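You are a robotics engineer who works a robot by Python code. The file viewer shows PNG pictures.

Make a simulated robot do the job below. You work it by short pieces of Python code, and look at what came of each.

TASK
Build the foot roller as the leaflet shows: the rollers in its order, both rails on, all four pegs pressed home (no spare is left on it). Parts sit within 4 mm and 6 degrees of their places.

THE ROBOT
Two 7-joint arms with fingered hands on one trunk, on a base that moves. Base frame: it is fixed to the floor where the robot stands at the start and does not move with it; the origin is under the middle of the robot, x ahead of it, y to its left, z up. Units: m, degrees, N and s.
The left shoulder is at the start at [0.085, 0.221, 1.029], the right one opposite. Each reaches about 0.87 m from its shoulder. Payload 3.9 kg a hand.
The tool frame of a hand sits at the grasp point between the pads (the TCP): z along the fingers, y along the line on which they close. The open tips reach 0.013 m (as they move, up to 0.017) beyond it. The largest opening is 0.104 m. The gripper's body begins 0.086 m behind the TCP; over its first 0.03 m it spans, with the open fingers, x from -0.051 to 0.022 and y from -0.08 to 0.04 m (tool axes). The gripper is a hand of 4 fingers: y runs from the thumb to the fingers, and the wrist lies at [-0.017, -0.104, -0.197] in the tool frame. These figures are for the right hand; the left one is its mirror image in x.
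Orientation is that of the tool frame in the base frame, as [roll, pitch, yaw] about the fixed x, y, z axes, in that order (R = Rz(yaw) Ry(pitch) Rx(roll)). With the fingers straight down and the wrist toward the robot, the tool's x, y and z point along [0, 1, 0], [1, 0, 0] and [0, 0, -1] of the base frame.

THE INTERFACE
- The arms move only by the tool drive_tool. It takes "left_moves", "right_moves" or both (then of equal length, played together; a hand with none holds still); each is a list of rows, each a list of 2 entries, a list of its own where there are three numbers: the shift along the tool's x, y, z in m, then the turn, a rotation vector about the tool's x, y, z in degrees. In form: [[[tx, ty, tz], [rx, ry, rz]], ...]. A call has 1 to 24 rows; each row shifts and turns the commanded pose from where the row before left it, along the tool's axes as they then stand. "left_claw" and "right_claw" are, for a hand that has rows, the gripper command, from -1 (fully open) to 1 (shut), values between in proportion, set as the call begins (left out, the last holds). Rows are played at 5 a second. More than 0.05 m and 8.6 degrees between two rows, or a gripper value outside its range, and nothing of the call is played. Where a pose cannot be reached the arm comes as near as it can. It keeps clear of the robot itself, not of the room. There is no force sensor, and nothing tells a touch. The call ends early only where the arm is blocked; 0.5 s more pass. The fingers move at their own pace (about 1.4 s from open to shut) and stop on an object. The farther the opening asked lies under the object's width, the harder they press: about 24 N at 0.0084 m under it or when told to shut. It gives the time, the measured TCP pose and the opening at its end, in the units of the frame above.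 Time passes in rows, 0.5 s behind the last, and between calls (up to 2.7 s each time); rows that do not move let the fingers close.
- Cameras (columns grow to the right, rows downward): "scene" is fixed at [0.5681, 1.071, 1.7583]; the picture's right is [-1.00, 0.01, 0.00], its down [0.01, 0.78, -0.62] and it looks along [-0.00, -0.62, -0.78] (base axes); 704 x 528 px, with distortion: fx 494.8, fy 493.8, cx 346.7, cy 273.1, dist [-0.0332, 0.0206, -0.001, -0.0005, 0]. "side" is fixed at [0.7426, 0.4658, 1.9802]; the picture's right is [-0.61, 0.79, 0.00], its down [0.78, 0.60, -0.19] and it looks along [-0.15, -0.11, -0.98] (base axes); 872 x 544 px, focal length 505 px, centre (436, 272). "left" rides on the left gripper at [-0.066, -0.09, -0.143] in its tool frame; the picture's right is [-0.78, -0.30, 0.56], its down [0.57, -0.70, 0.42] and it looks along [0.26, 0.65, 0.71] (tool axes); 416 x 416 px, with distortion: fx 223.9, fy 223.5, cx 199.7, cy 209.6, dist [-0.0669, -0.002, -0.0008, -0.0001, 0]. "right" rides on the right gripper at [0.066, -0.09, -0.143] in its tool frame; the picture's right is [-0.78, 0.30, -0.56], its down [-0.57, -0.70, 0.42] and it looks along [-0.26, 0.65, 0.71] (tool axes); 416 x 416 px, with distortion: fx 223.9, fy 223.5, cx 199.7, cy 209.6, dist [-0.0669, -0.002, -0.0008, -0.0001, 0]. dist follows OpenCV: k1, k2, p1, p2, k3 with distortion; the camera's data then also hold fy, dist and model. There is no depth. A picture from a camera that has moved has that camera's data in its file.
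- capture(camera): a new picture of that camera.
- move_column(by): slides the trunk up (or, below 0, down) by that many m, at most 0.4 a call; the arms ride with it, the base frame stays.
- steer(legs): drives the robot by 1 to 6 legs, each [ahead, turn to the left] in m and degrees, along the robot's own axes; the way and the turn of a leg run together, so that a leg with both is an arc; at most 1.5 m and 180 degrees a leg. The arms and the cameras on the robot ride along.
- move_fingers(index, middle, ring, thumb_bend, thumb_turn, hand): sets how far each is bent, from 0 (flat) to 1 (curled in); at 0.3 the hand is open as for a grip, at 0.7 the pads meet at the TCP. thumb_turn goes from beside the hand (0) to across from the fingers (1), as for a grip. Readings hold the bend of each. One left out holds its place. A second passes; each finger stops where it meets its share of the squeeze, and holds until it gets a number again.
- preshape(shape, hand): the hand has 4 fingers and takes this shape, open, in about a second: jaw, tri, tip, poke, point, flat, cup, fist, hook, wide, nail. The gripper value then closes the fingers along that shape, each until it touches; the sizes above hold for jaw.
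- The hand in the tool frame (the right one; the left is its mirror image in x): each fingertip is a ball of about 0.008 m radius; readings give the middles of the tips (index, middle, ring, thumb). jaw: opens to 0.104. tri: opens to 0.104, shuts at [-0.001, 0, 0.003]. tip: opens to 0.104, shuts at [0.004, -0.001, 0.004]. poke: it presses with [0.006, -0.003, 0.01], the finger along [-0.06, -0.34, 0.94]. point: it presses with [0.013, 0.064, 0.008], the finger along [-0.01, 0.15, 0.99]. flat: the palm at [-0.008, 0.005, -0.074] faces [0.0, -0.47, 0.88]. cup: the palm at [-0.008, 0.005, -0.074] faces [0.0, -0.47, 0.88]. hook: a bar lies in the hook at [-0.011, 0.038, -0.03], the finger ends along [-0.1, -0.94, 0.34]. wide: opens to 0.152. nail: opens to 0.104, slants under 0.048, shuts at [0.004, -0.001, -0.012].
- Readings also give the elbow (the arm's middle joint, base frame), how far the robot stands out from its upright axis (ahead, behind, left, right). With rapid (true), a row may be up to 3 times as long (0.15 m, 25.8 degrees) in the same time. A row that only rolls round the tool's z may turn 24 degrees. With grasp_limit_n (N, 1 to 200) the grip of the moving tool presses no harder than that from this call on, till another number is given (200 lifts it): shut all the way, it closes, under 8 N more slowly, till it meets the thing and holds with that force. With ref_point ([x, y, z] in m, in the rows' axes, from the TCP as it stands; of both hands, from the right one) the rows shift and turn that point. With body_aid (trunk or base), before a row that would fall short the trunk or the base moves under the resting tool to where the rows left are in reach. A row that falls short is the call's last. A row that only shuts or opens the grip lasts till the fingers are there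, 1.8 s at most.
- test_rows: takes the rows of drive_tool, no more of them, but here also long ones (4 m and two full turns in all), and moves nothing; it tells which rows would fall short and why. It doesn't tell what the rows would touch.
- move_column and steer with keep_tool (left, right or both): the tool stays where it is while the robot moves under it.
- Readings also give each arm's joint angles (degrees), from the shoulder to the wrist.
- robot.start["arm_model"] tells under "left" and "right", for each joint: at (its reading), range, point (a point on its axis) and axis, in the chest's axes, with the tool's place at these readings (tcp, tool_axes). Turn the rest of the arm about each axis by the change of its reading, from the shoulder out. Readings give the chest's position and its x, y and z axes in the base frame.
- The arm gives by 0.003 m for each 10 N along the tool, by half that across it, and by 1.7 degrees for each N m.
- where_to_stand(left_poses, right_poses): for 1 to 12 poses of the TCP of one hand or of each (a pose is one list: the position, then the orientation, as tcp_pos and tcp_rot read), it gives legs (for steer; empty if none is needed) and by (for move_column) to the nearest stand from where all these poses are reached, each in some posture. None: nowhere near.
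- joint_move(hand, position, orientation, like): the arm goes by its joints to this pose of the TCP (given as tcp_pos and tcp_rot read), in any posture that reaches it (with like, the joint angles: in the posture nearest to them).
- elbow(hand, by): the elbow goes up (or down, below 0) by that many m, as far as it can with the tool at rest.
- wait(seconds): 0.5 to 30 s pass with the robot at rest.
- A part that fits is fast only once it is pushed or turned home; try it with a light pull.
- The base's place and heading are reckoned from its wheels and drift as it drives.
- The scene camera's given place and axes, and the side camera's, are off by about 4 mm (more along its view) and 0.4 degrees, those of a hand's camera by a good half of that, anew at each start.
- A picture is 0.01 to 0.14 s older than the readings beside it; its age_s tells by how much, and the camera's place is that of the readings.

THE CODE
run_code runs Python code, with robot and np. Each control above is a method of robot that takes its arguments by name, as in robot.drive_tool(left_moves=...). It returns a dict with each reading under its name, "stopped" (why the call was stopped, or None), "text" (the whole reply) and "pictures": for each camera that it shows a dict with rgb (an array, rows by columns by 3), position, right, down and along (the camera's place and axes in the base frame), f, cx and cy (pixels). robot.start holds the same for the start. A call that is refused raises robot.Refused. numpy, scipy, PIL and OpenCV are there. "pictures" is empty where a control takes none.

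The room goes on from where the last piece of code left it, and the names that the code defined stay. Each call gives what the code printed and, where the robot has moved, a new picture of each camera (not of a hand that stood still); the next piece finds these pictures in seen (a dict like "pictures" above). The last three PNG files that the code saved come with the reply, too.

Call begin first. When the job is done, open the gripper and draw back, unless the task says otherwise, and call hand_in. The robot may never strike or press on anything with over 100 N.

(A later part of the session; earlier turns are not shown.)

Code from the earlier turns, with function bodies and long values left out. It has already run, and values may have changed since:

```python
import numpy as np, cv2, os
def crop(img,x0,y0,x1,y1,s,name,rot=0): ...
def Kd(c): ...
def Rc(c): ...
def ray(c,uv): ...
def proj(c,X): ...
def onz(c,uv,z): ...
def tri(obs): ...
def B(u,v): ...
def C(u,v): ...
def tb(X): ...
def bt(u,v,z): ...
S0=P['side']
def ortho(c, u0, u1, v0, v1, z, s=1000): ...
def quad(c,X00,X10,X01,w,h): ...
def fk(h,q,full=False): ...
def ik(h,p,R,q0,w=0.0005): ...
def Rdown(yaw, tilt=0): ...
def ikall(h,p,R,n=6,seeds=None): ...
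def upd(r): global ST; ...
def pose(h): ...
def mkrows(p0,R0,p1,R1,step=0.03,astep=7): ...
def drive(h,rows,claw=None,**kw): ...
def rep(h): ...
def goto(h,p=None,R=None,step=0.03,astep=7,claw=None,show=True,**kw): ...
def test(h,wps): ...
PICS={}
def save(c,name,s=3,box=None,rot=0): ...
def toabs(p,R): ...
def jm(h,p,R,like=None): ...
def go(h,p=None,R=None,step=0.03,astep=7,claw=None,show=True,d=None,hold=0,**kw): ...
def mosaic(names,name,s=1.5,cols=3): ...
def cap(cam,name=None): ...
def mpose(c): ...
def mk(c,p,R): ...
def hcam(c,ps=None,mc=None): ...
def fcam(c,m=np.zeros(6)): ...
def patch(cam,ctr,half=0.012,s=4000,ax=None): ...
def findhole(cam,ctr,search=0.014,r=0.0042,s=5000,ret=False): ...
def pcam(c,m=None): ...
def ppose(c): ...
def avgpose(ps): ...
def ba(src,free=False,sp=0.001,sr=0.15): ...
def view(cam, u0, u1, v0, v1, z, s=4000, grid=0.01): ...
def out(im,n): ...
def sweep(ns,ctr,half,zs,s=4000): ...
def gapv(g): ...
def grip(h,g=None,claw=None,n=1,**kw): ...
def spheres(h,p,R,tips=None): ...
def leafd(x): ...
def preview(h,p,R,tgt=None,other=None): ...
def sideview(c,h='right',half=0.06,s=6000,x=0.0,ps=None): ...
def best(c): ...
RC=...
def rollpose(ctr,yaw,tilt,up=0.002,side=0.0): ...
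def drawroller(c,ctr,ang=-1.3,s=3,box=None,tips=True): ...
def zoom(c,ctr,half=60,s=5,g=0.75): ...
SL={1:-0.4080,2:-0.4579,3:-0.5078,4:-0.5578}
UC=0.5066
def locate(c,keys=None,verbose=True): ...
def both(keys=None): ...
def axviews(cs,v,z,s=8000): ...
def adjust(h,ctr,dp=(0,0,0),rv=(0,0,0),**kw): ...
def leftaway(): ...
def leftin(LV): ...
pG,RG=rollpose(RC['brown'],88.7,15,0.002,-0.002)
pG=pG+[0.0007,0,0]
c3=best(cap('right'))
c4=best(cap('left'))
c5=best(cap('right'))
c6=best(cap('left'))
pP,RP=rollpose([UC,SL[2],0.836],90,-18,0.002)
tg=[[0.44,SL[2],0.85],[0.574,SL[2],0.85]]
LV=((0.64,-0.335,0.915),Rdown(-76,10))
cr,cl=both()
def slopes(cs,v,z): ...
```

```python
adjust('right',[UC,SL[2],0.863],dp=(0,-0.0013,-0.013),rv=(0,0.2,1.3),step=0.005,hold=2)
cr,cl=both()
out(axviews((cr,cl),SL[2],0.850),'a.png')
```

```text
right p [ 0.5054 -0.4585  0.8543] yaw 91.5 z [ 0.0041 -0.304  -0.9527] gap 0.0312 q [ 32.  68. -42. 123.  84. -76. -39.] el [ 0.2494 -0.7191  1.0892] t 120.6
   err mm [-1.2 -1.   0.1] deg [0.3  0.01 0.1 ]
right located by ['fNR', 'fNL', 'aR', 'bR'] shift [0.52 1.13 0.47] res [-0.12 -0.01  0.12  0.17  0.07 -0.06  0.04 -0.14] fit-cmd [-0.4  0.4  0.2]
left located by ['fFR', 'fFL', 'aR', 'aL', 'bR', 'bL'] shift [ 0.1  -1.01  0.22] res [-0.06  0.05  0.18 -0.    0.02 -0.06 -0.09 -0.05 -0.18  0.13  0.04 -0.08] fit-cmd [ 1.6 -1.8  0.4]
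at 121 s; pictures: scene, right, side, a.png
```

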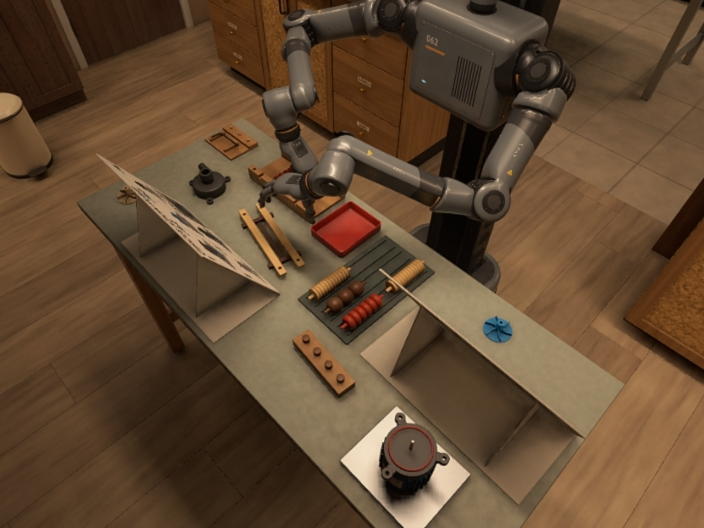

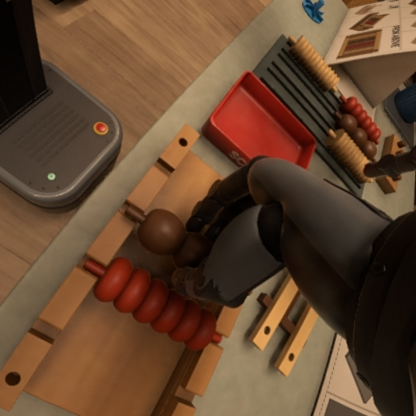

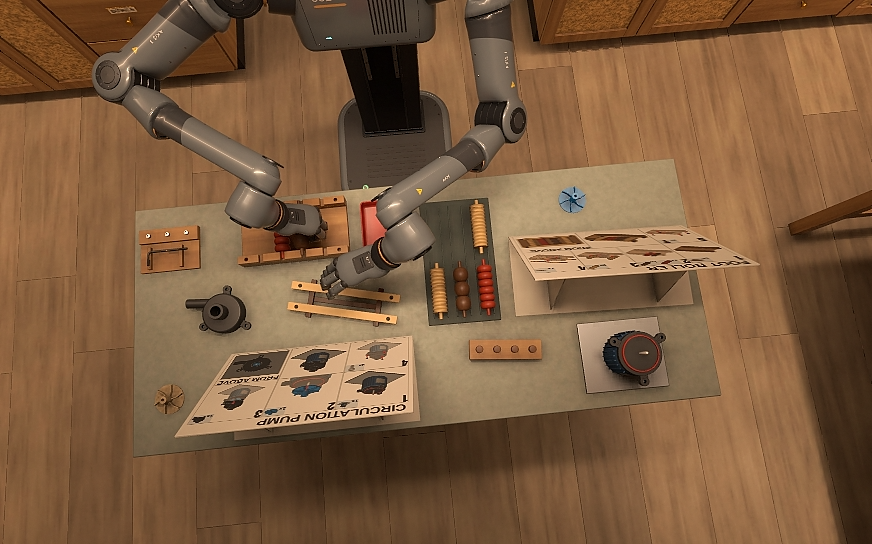

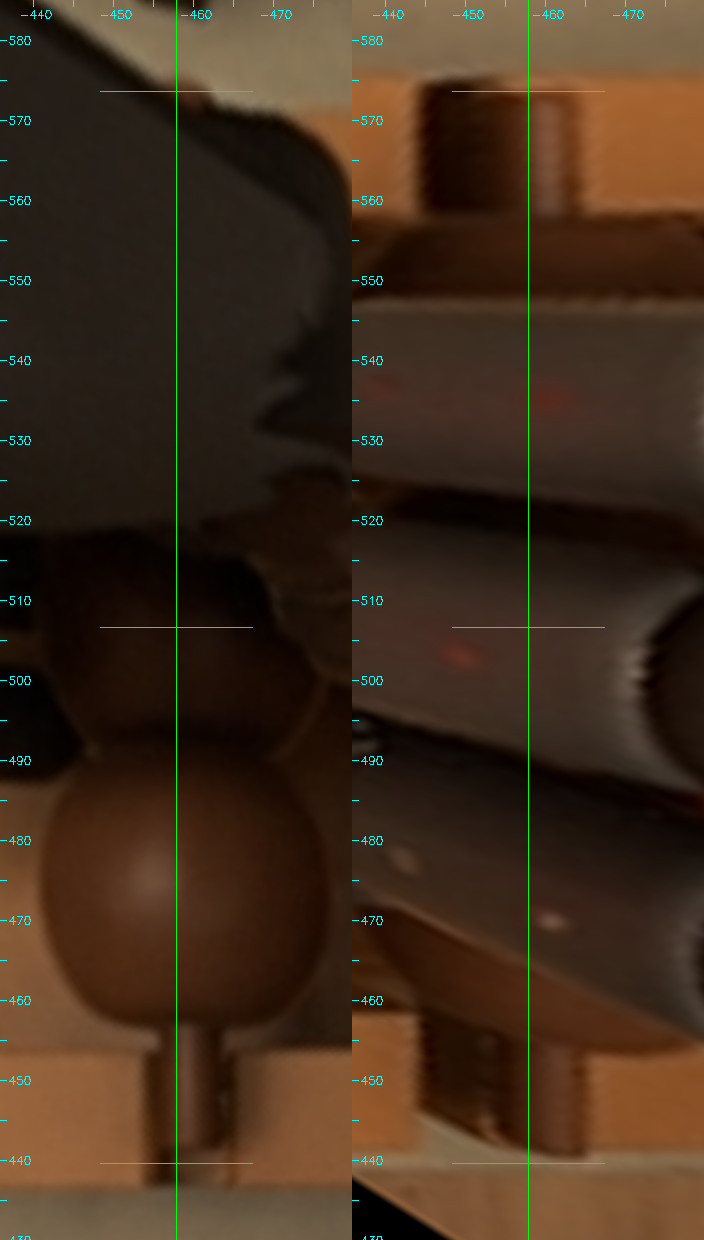

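```python
adjust('right',[UC,SL[2],0.85],dp=(-0.0005,0.001,-0.002),rv=(0,0,-0.4),show=False)
go('right',d=[0,0,-0.0105],step=0.003,hold=2)
cr,cl=both()
out(axviews((cr,cl),SL[2],0.8375),'a.png')
```

```text
right p [ 0.5066 -0.4584  0.8413] yaw 91.1 z [-0.0034 -0.3091 -0.951 ] gap 0.0311 q [ 32.  67. -43. 122.  82. -75. -39.] el [ 0.2496 -0.721   1.0817] t 122.5
   err mm [ 0.5 -1.9 -0.4] deg [-0.01  0.3   0.  ]
right located by ['fNL', 'aR', 'bR'] shift [-0.02  1.5   0.04] res [ 0.03 -0.01 -0.05 -0.02  0.07 -0.06] fit-cmd [-0.1  0.4 -0.1]
left located by ['fFR', 'fFL', 'aR', 'aL', 'bR', 'bL'] shift [ 0.02 -0.99  0.26] res [-0.02  0.05  0.16 -0.01  0.02 -0.07 -0.07 -0.02 -0.21  0.13  0.04 -0.1 ] fit-cmd [ 1.4 -1.7  0.5]
at 123 s; pictures: scene, right, side, a.png
```

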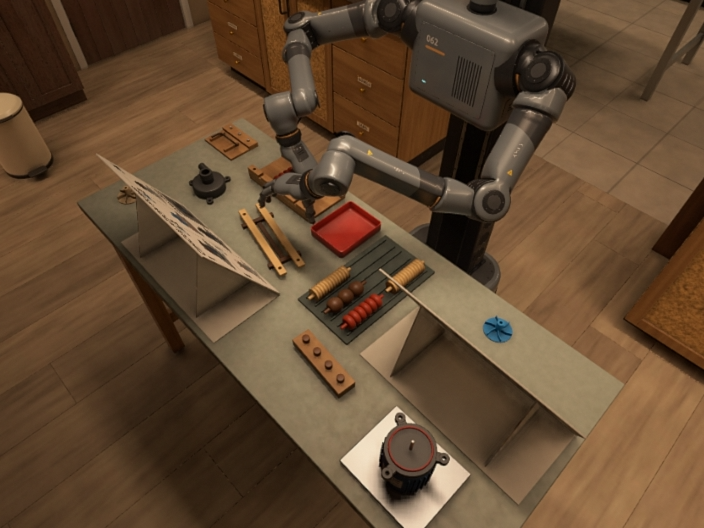

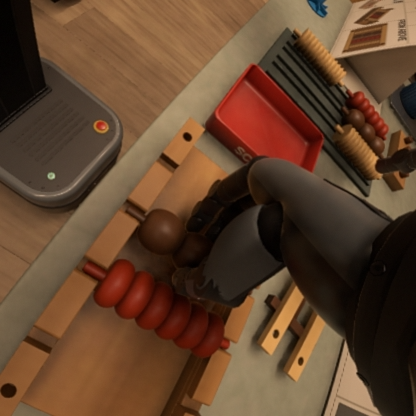

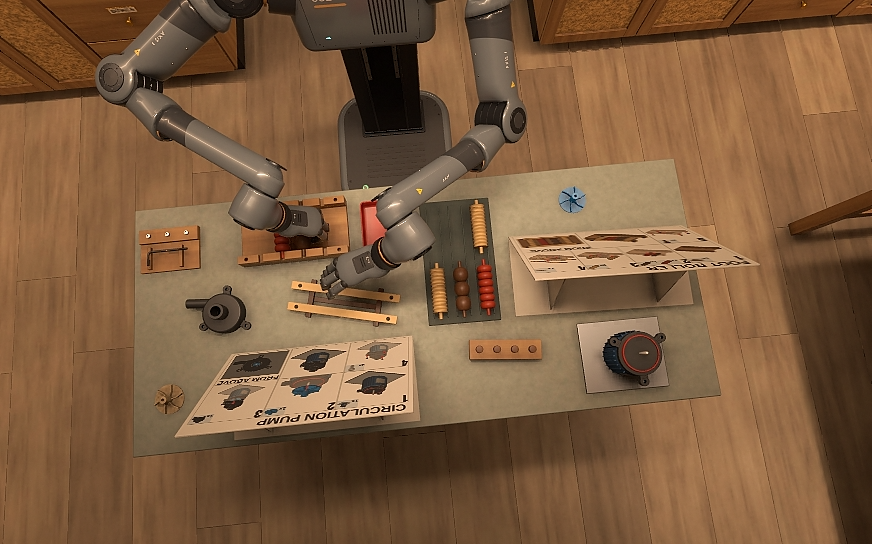

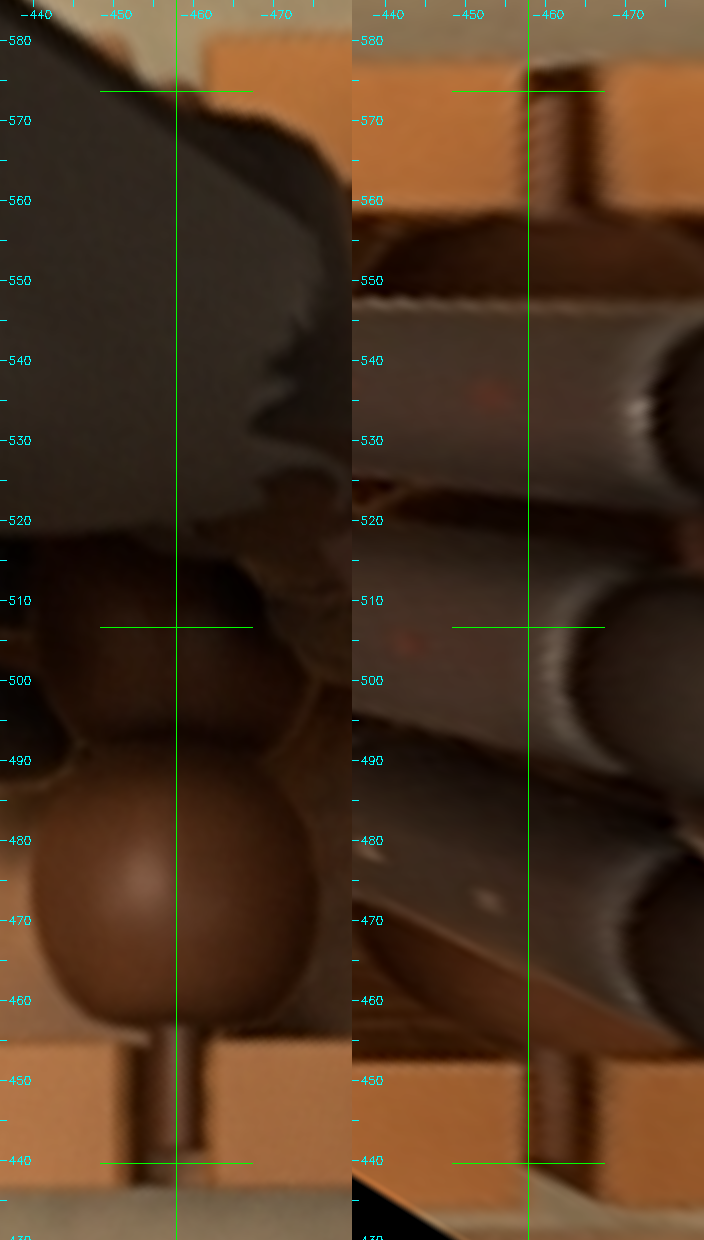

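```python
grip('right',0.040)
go('right',d=[0,0.002,0.009],step=0.004,show=False)
go('right',d=[0,0.0,0.025],step=0.008,show=False)
go('right',d=[0,-0.03,0.05],step=0.02,hold=1,show=False)
grip('right',0.043)
cl=locate(cap('left'));out(view(hcam(cl),0.42,0.59,-0.62,-0.34,0.836),'b.png')
leftaway()
pG,RG=rollpose(RC['tanF'],88.7,15,0.002,-0.002)
test('right',[(pG+[0,-0.03,0.10],RG),(pG,RG)])
preview('right',pG+[0,-0.03,0.10],RG);preview('right',pG,RG)
```

```text
gap 0.0392 tips [[9.0, 28.1, 4.7], [-11.0, 28.3, 4.2], [-32.0, 27.9, 0.6], [0.4, -28.3, 2.7]] bend [0.54, 0.54, 0.55, 0.55, 1.0]
gap 0.041 tips [[9.1, 28.7, 4.6], [-11.0, 28.2, 3.6], [-32.3, 29.2, -0.6], [0.5, -29.2, 3.6]] bend [0.54, 0.54, 0.54, 0.55, 1.0]
left located by ['fFR', 'fFL', 'aR', 'aL', 'bR', 'bL'] shift [ 0.01 -1.04  0.33] res [-0.05  0.07  0.18 -0.02  0.06 -0.1  -0.09 -0.02 -0.22  0.16  0.04 -0.1 ] fit-cmd [ 1.4 -1.9  0.5]
every row is in reach
right fingertips at the last pose, as now bent (base frame): [[0.583, 0.374, 0.833], [0.598, 0.387, 0.833], [0.614, 0.401, 0.837], [0.628, 0.338, 0.819]]
cam [ 0.62  -0.315  1.047] lowest 0.908 leaf 0.116 otherhand 0.187
cam [ 0.62  -0.285  0.947] lowest 0.808 leaf 0.082 otherhand 0.203
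at 132 s; pictures: scene, right, left, side, b.png
```

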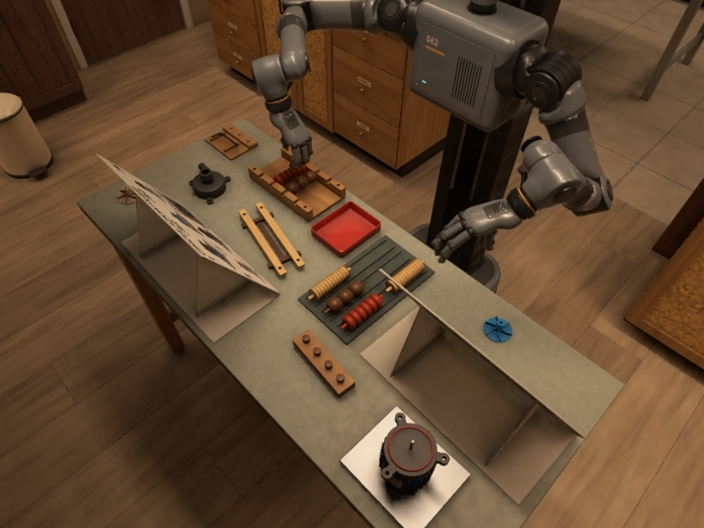

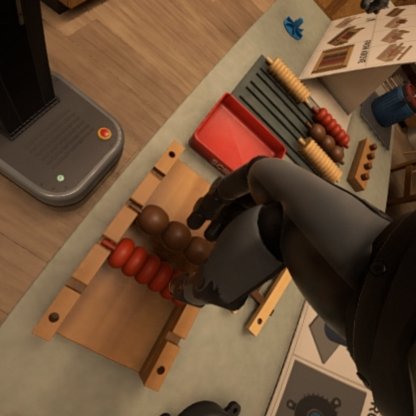

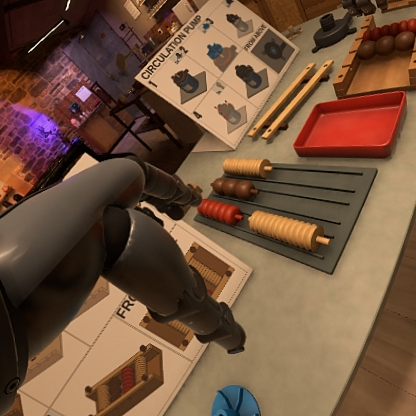

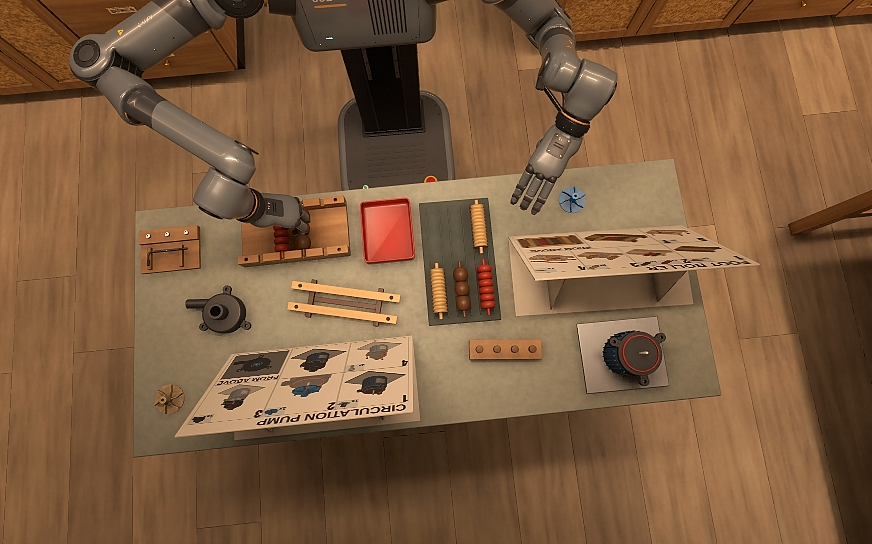

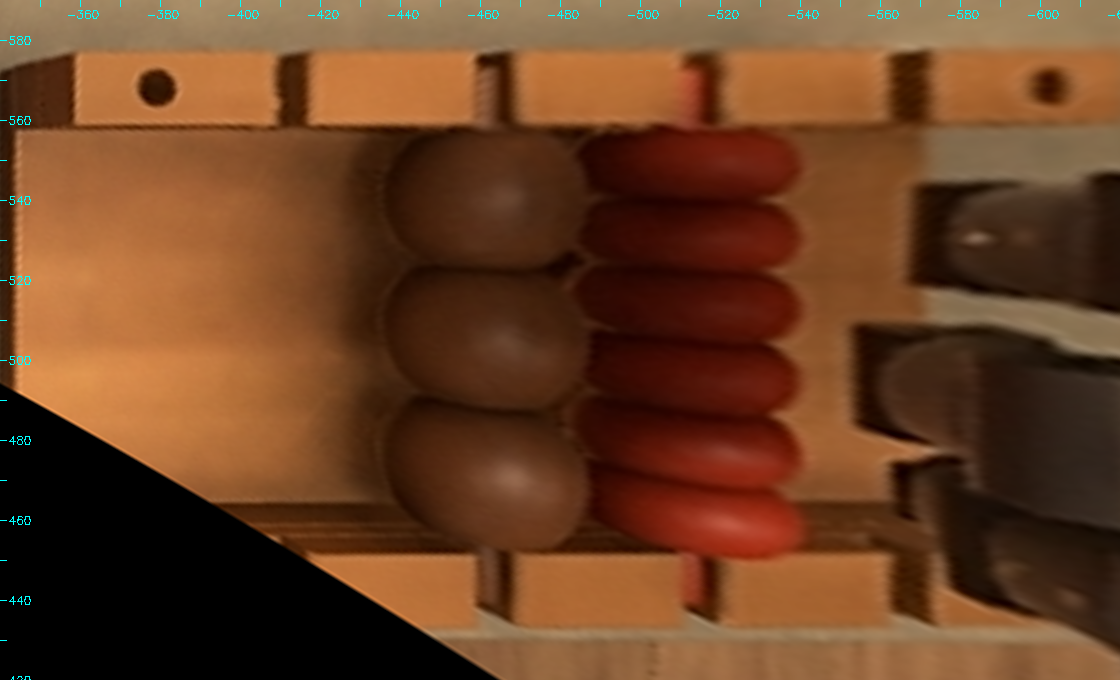

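```python
go('right',pG+[0,-0.03,0.10],RG,show=False)
go('right',pG+[0,0,0.035],RG,hold=2)
cr=best(cap('right'));cl=best(cap('left'))
out(np.hstack([drawroller(cr,RC['tanF'],s=2),drawroller(cl,RC['tanF'],s=2)]),'a.png')
out(np.hstack([view(hcam(c),0.61,0.77,-0.18,-0.08,0.8245,6000,0.005) for c in(cr,cl,PICS['r5'])]),'b.png')
```

```text
right p [ 0.6881 -0.1586  0.8631] yaw 88.7 z [ 0.0003  0.2572 -0.9664] gap 0.0411 q [ 59.  16. -44.  60.  92. -62. -56.] el [ 0.3959 -0.4813  1.0518] t 136.1
   err mm [-0.8 -0.8 -1.2] deg [-0.09  0.3   0.1 ]
at 136 s; pictures: scene, right, side, a.png, b.png
```

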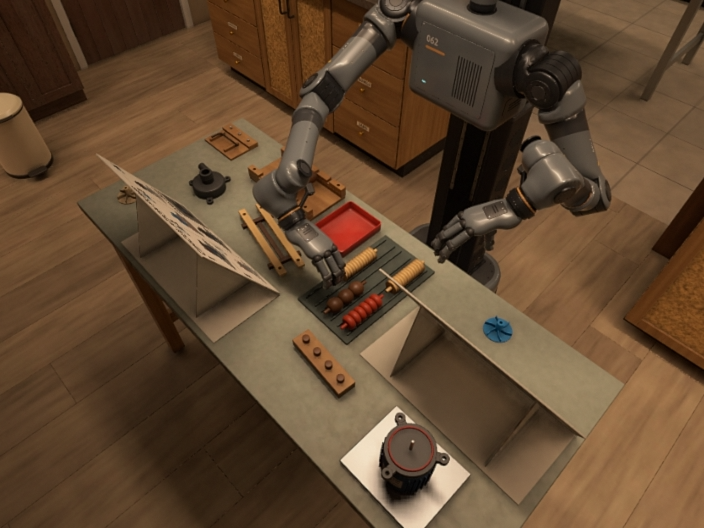

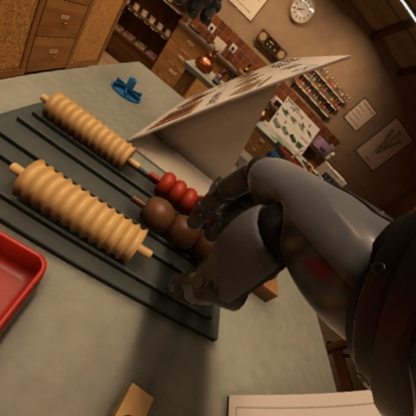

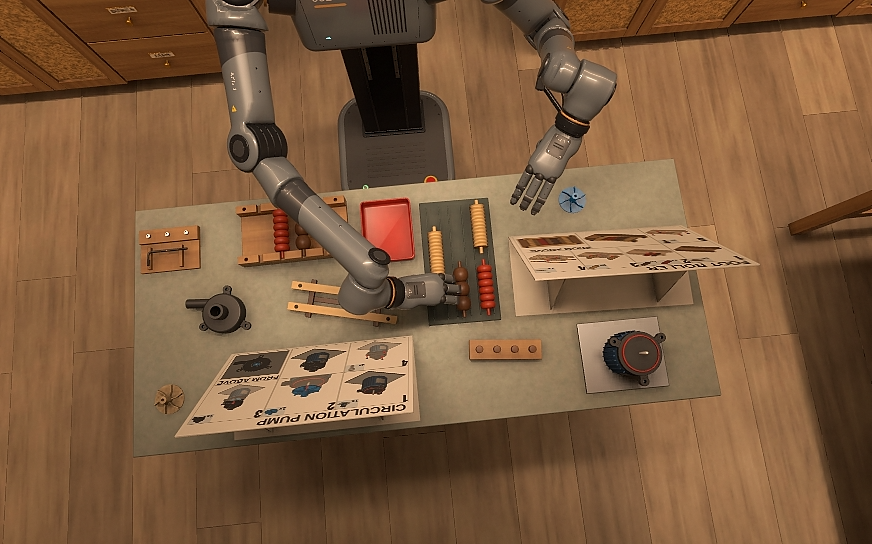

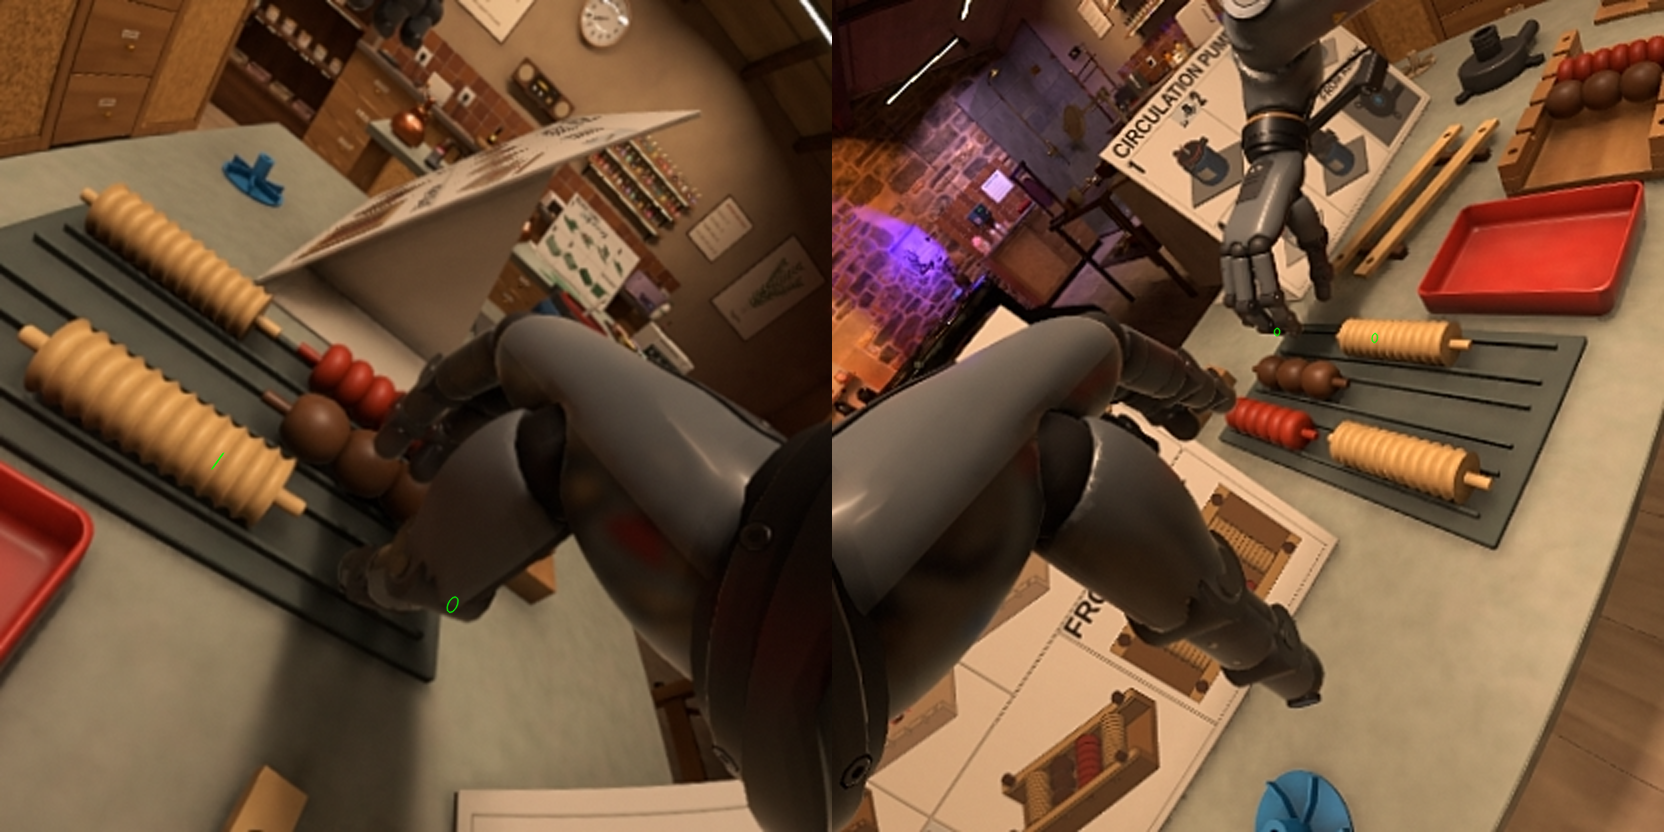

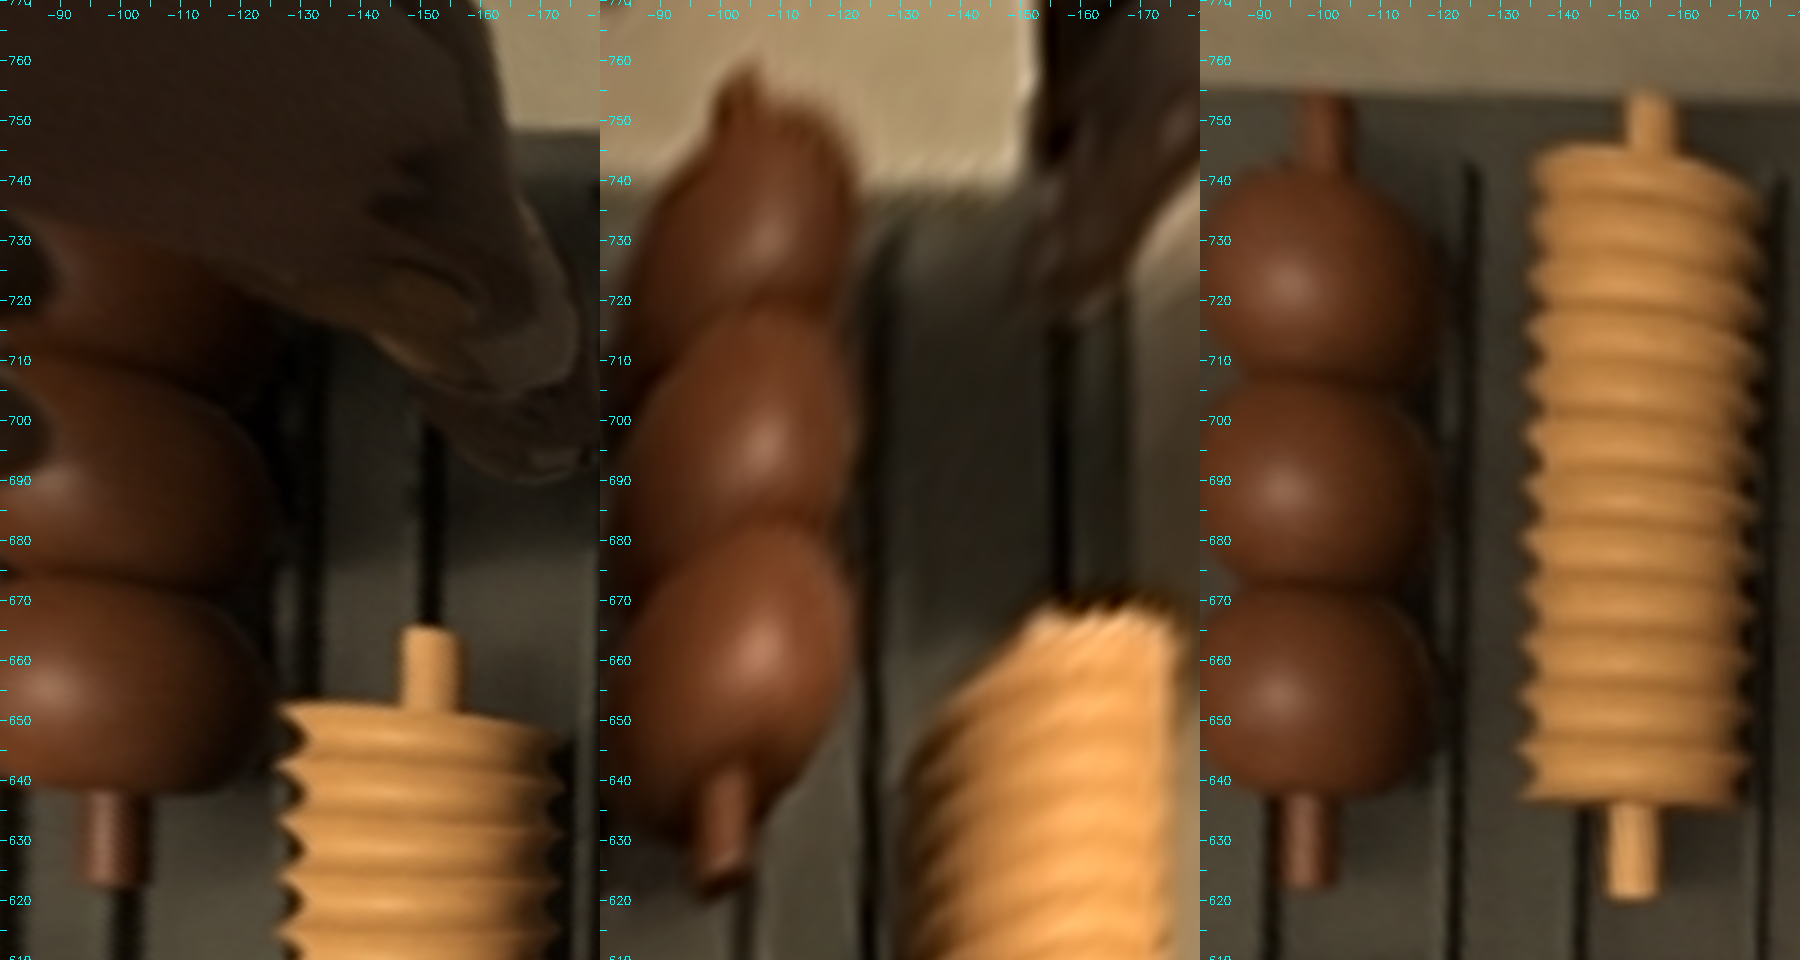

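```python
go('right',d=[0,-0.005,0.03],step=0.01,hold=1)
c1=best(cap('right'));r=upd(robot.wait(seconds=2));c2=best(cap('right'));cl=best(cap('left'))
out(np.hstack([view(hcam(c),0.50,0.70,-0.19,-0.11,0.8245,5000,0.005) for c in(c1,c2,cl)]),'b.png')
sd=cap('side')
d=np.abs(cv2.GaussianBlur(sd['rgb'],(0,0),1).astype(int)-cv2.GaussianBlur(S0['rgb'],(0,0),1).astype(int)).sum(2)
out(cv2.resize(np.clip(d*3,0,255).astype(np.uint8)[150:460,120:780],None,fx=2,fy=2),'a.png')
```

```text
right p [ 0.689  -0.1635  0.8939] yaw 88.7 z [-0.0013  0.2589 -0.9659] gap 0.0411 q [ 60.  18. -42.  64.  92. -64. -53.] el [ 0.3965 -0.4958  1.0571] t 137.3
   err mm [ 0.1 -0.6 -0.4] deg [0.01 0.4  0.1 ]
at 139 s; pictures: scene, right, side, b.png, a.png
```

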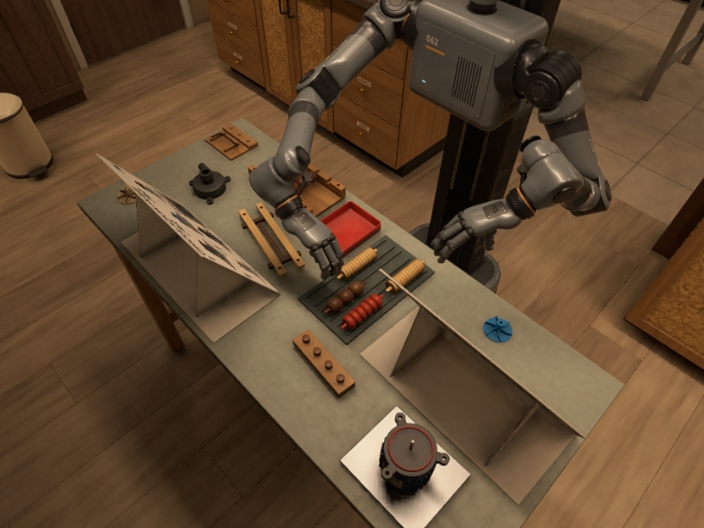

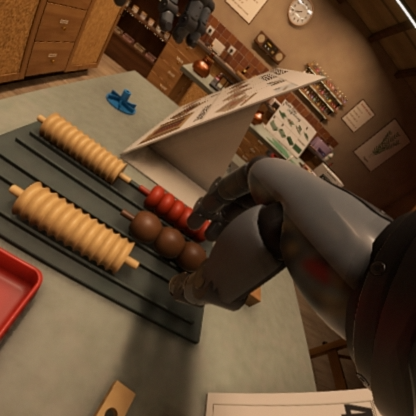

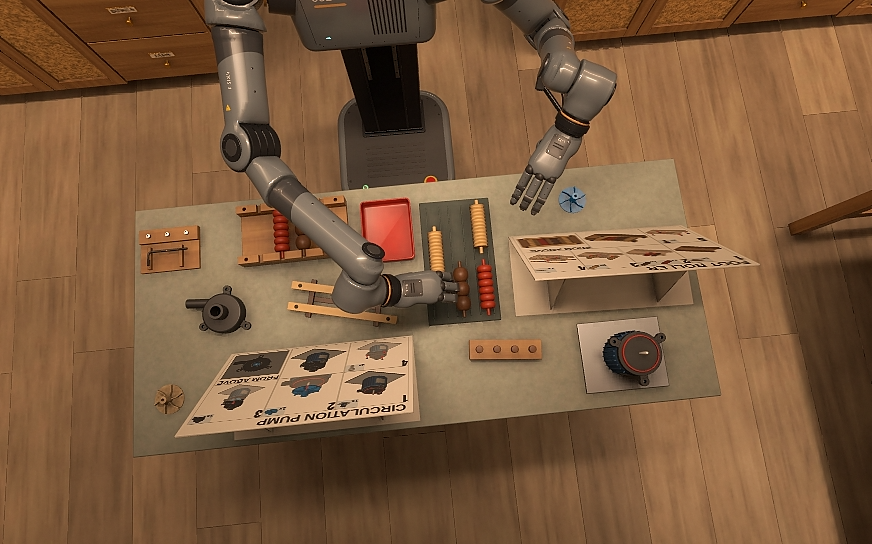

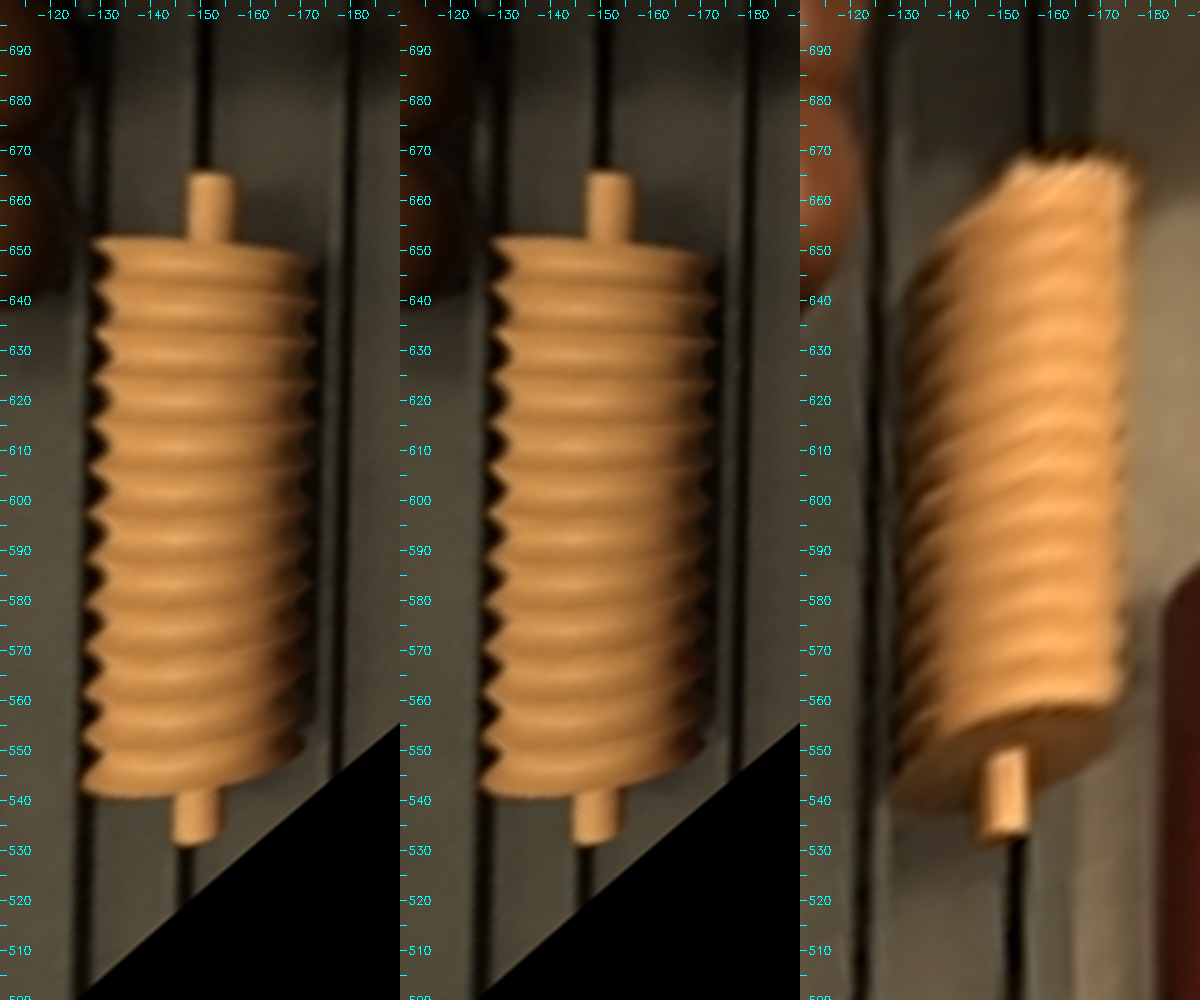

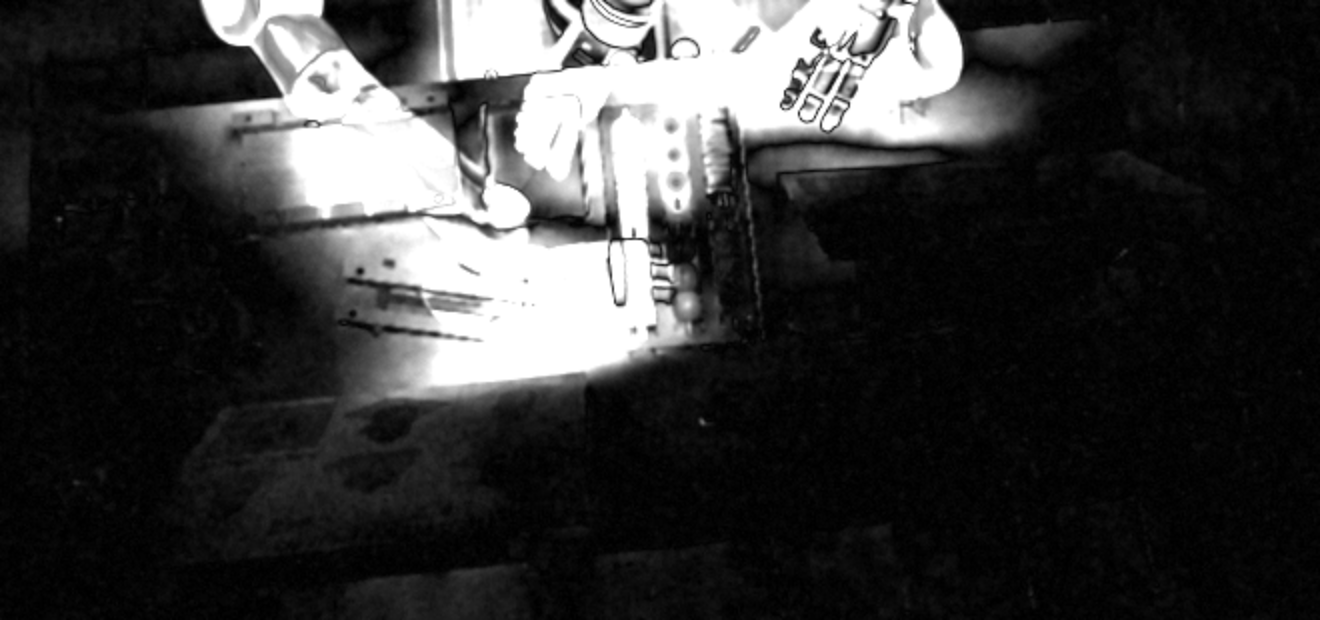

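```python
RC['tanF']=np.array([0.5985,-0.1507,0.8247])
pG,RG=rollpose(RC['tanF'],88.7,13,0.002,-0.0015)
go('right',pG+[0,0,0.06],RG,show=False,claw=gapv(0.045))
go('right',pG+[0,0,0.035],RG,hold=2)
cr=best(cap('right'));cl=best(cap('left'))
out(np.hstack([drawroller(cr,RC['tanF'],s=2),drawroller(cl,RC['tanF'],s=2)]),'a.png')
```

```text
right p [ 0.5984 -0.1549  0.8657] yaw 88.5 z [-0.0013  0.2267 -0.974 ] gap 0.0436 q [ 49.  27. -50.  92.  83. -58. -36.] el [ 0.3619 -0.5505  1.019 ] t 141.7
   err mm [-0.1 -1.5  1. ] deg [ 0.11  0.4  -0.1 ]
at 142 s; pictures: scene, right, side, a.png
```

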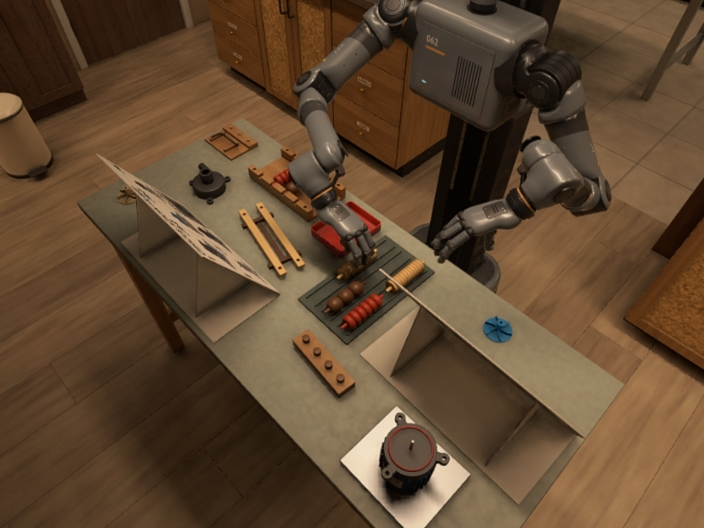

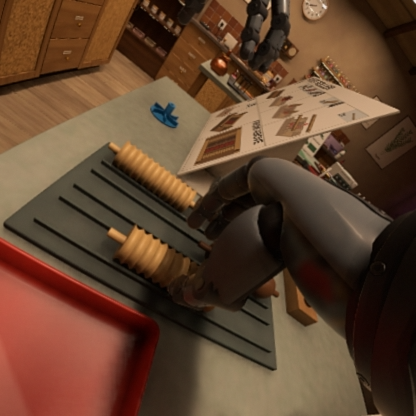

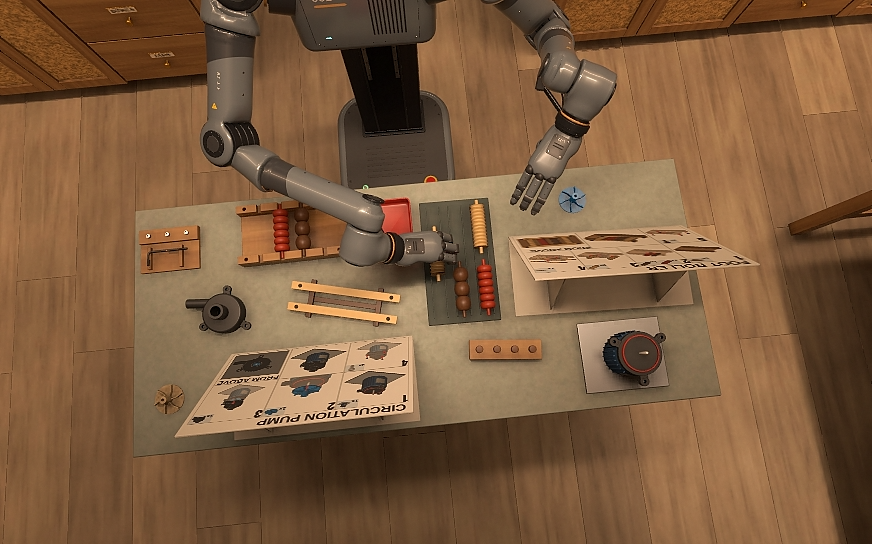

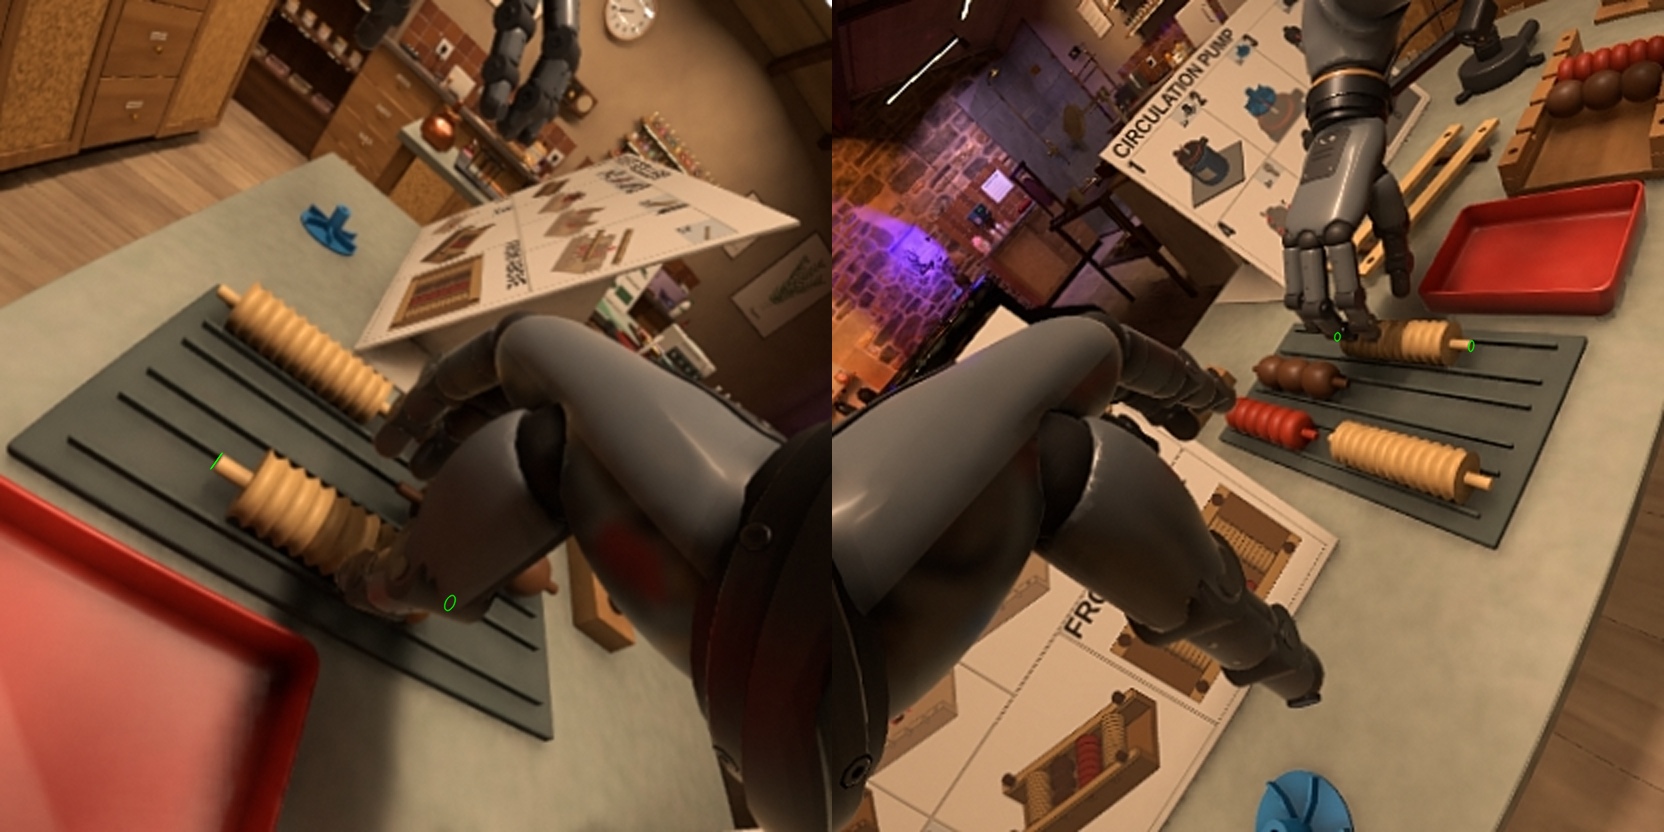

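```python
go('right',pG,RG,step=0.007,hold=1)
grip('right',claw=1,grasp_limit_n=10)
go('right',d=[0,0,0.025],step=0.008,show=False)
go('right',d=[0,-0.01,0.05],step=0.02)
pP,RP=rollpose([UC,SL[4],0.836],90,24,0.002)
test('right',[(pP+[0,0,0.07],RP),(pP,RP)])
preview('right',pP,RP)
tg=[[0.44,SL[4],0.85],[0.574,SL[4],0.85]]
for p,R in [((0.63,-0.44,0.915),Rdown(-70,10)),((0.62,-0.46,0.92),Rdown(-70,5))]:
    preview('left',p,R,tg,other=(pP+[0,0,0.02],RP))
```

```text
right p [ 0.5968 -0.1541  0.8299] yaw 88.5 z [-0.0013  0.2267 -0.974 ] gap 0.0435 q [ 47.  26. -51.  88.  82. -56. -40.] el [ 0.3565 -0.5454  1.0043] t 143.1
   err mm [-1.6 -0.7  0.2] deg [ 0.11  0.4  -0.1 ]
gap 0.032 tips [[9.5, 22.4, 5.1], [-11.8, 24.6, 3.7], [-32.0, 22.9, 0.4], [0.1, -24.5, 3.4]] bend [0.58, 0.58, 0.58, 0.57, 1.0]
right p [ 0.5984 -0.1651  0.9058] yaw 88.5 z [-0.0013  0.2267 -0.974 ] gap 0.0316 q [ 51.  30. -47.  96.  85. -60. -33.] el [ 0.3662 -0.5637  1.0303] t 146.7
   err mm [-0.1 -1.7  1.1] deg [ 0.11  0.4  -0.1 ]
every row is in reach
right fingertips at the last pose, as now bent (base frame): [[0.731, -0.046, 0.846], [0.745, -0.032, 0.847], [0.761, -0.02, 0.85], [0.768, -0.072, 0.828]]
cam [ 0.44  -0.705  0.937] lowest 0.818 leaf 0.229 otherhand 0.535
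cam [ 0.53  -0.358  1.038] lowest 0.894 leaf 0.128 otherhand 0.087 px [[414.0, 122.0], [280.0, 177.0]] dist 0.289
cam [ 0.524 -0.388  1.052] lowest 0.904 leaf 0.136 otherhand 0.073 px [[408.0, 137.0], [271.0, 188.0]] dist 0.277
at 147 s; pictures: scene, right, side
```

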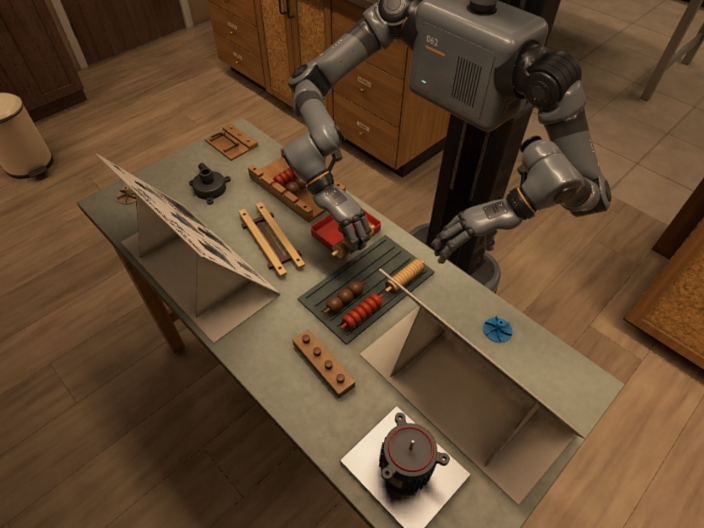

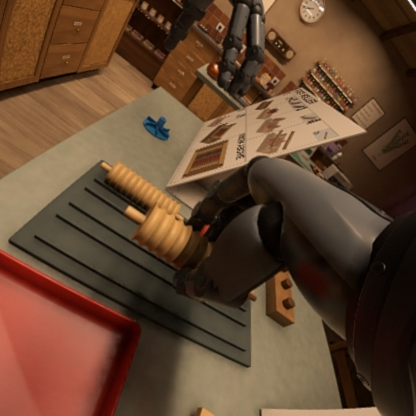

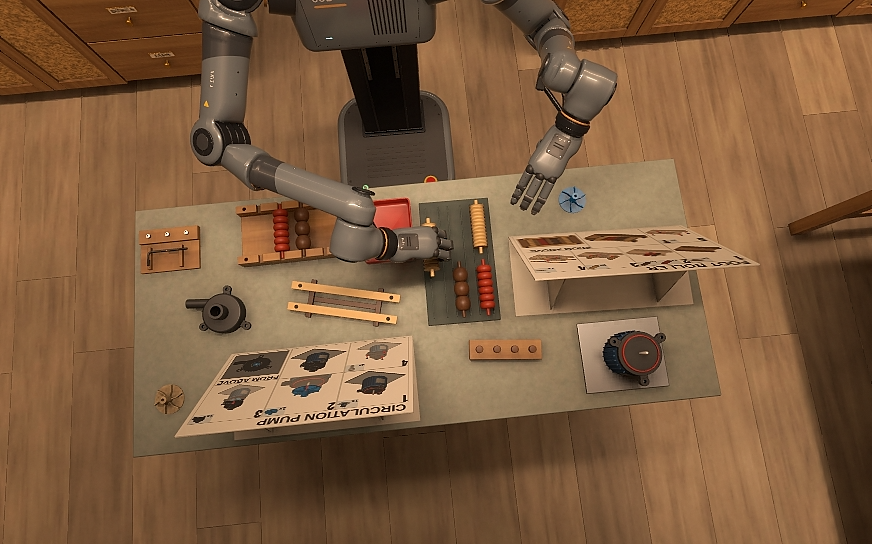

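```python
go('right',d=[0,-0.03,0.015],show=False)
go('right',pP+[0,0,0.075],RP,step=0.025,hold=1)
LV=((0.625,-0.435,0.915),Rdown(-73,10));preview('left',*LV,tg,other=(pP+[0,0,0.02],RP))
go('right',pP+[0,0,0.027],RP,step=0.012,hold=1)
leftin(LV)
cr,cl=both()
out(axviews((cr,cl),SL[4],0.863),'a.png');slopes((cr,cl),SL[4],0.863)
```

```text
right p [ 0.5072 -0.5632  0.9152] yaw 90.1 z [-0.0062  0.4083 -0.9128] gap 0.0297 q [  8.  68.  -3.  98. 129. -86. -78.] el [ 0.1722 -0.7336  1.0673] t 151.4
   err mm [ 0.6 -3.2 -0.8] deg [0.1 0.3 0.2]
cam [ 0.529 -0.348  1.038] lowest 0.894 leaf 0.134 otherhand 0.081 px [[393.0, 119.0], [270.0, 176.0]] dist 0.296
right p [ 0.5053 -0.5621  0.8672] yaw 90.0 z [-0.0078  0.4083 -0.9128] gap 0.0298 q [  8.  64.  -7.  94. 126. -85. -83.] el [ 0.1752 -0.7307  1.05  ] t 152.7
   err mm [-1.3 -2.  -0.8] deg [0.1 0.4 0.2]
left p [ 0.6269 -0.4358  0.9151] yaw -73.0 z [ 0.057  -0.1677 -0.9842] gap 0.104 q [ 53.  12. -48.  85.  56. -60.  -8.] el [ 0.3864 -0.0327  1.0182] t 157.5
   err mm [ 1.9 -0.8  0.1] deg [-0.1  -0.35  0.1 ]
right located by ['fNR', 'fFR', 'fNL', 'bR'] shift [-0.16 -0.72 -0.2 ] res [-0.11 -0.02  0.08  0.11  0.16  0.1  -0.09 -0.2 ] fit-cmd [ 0.1 -1.4 -0.2]
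left located by ['fFL', 'aR', 'bR'] shift [ 0.09 -0.41 -0.07] res [-0.01 -0.02 -0.01  0.06  0.02 -0.05] fit-cmd [ 2.  -0.7 -0.5]
right apparent v shift per mm up 1.48 u near -0.01 u far 1.31
left apparent v shift per mm up -1.2 u near -0.52 u far 0.24
at 157 s; pictures: scene, right, left, side, a.png
```

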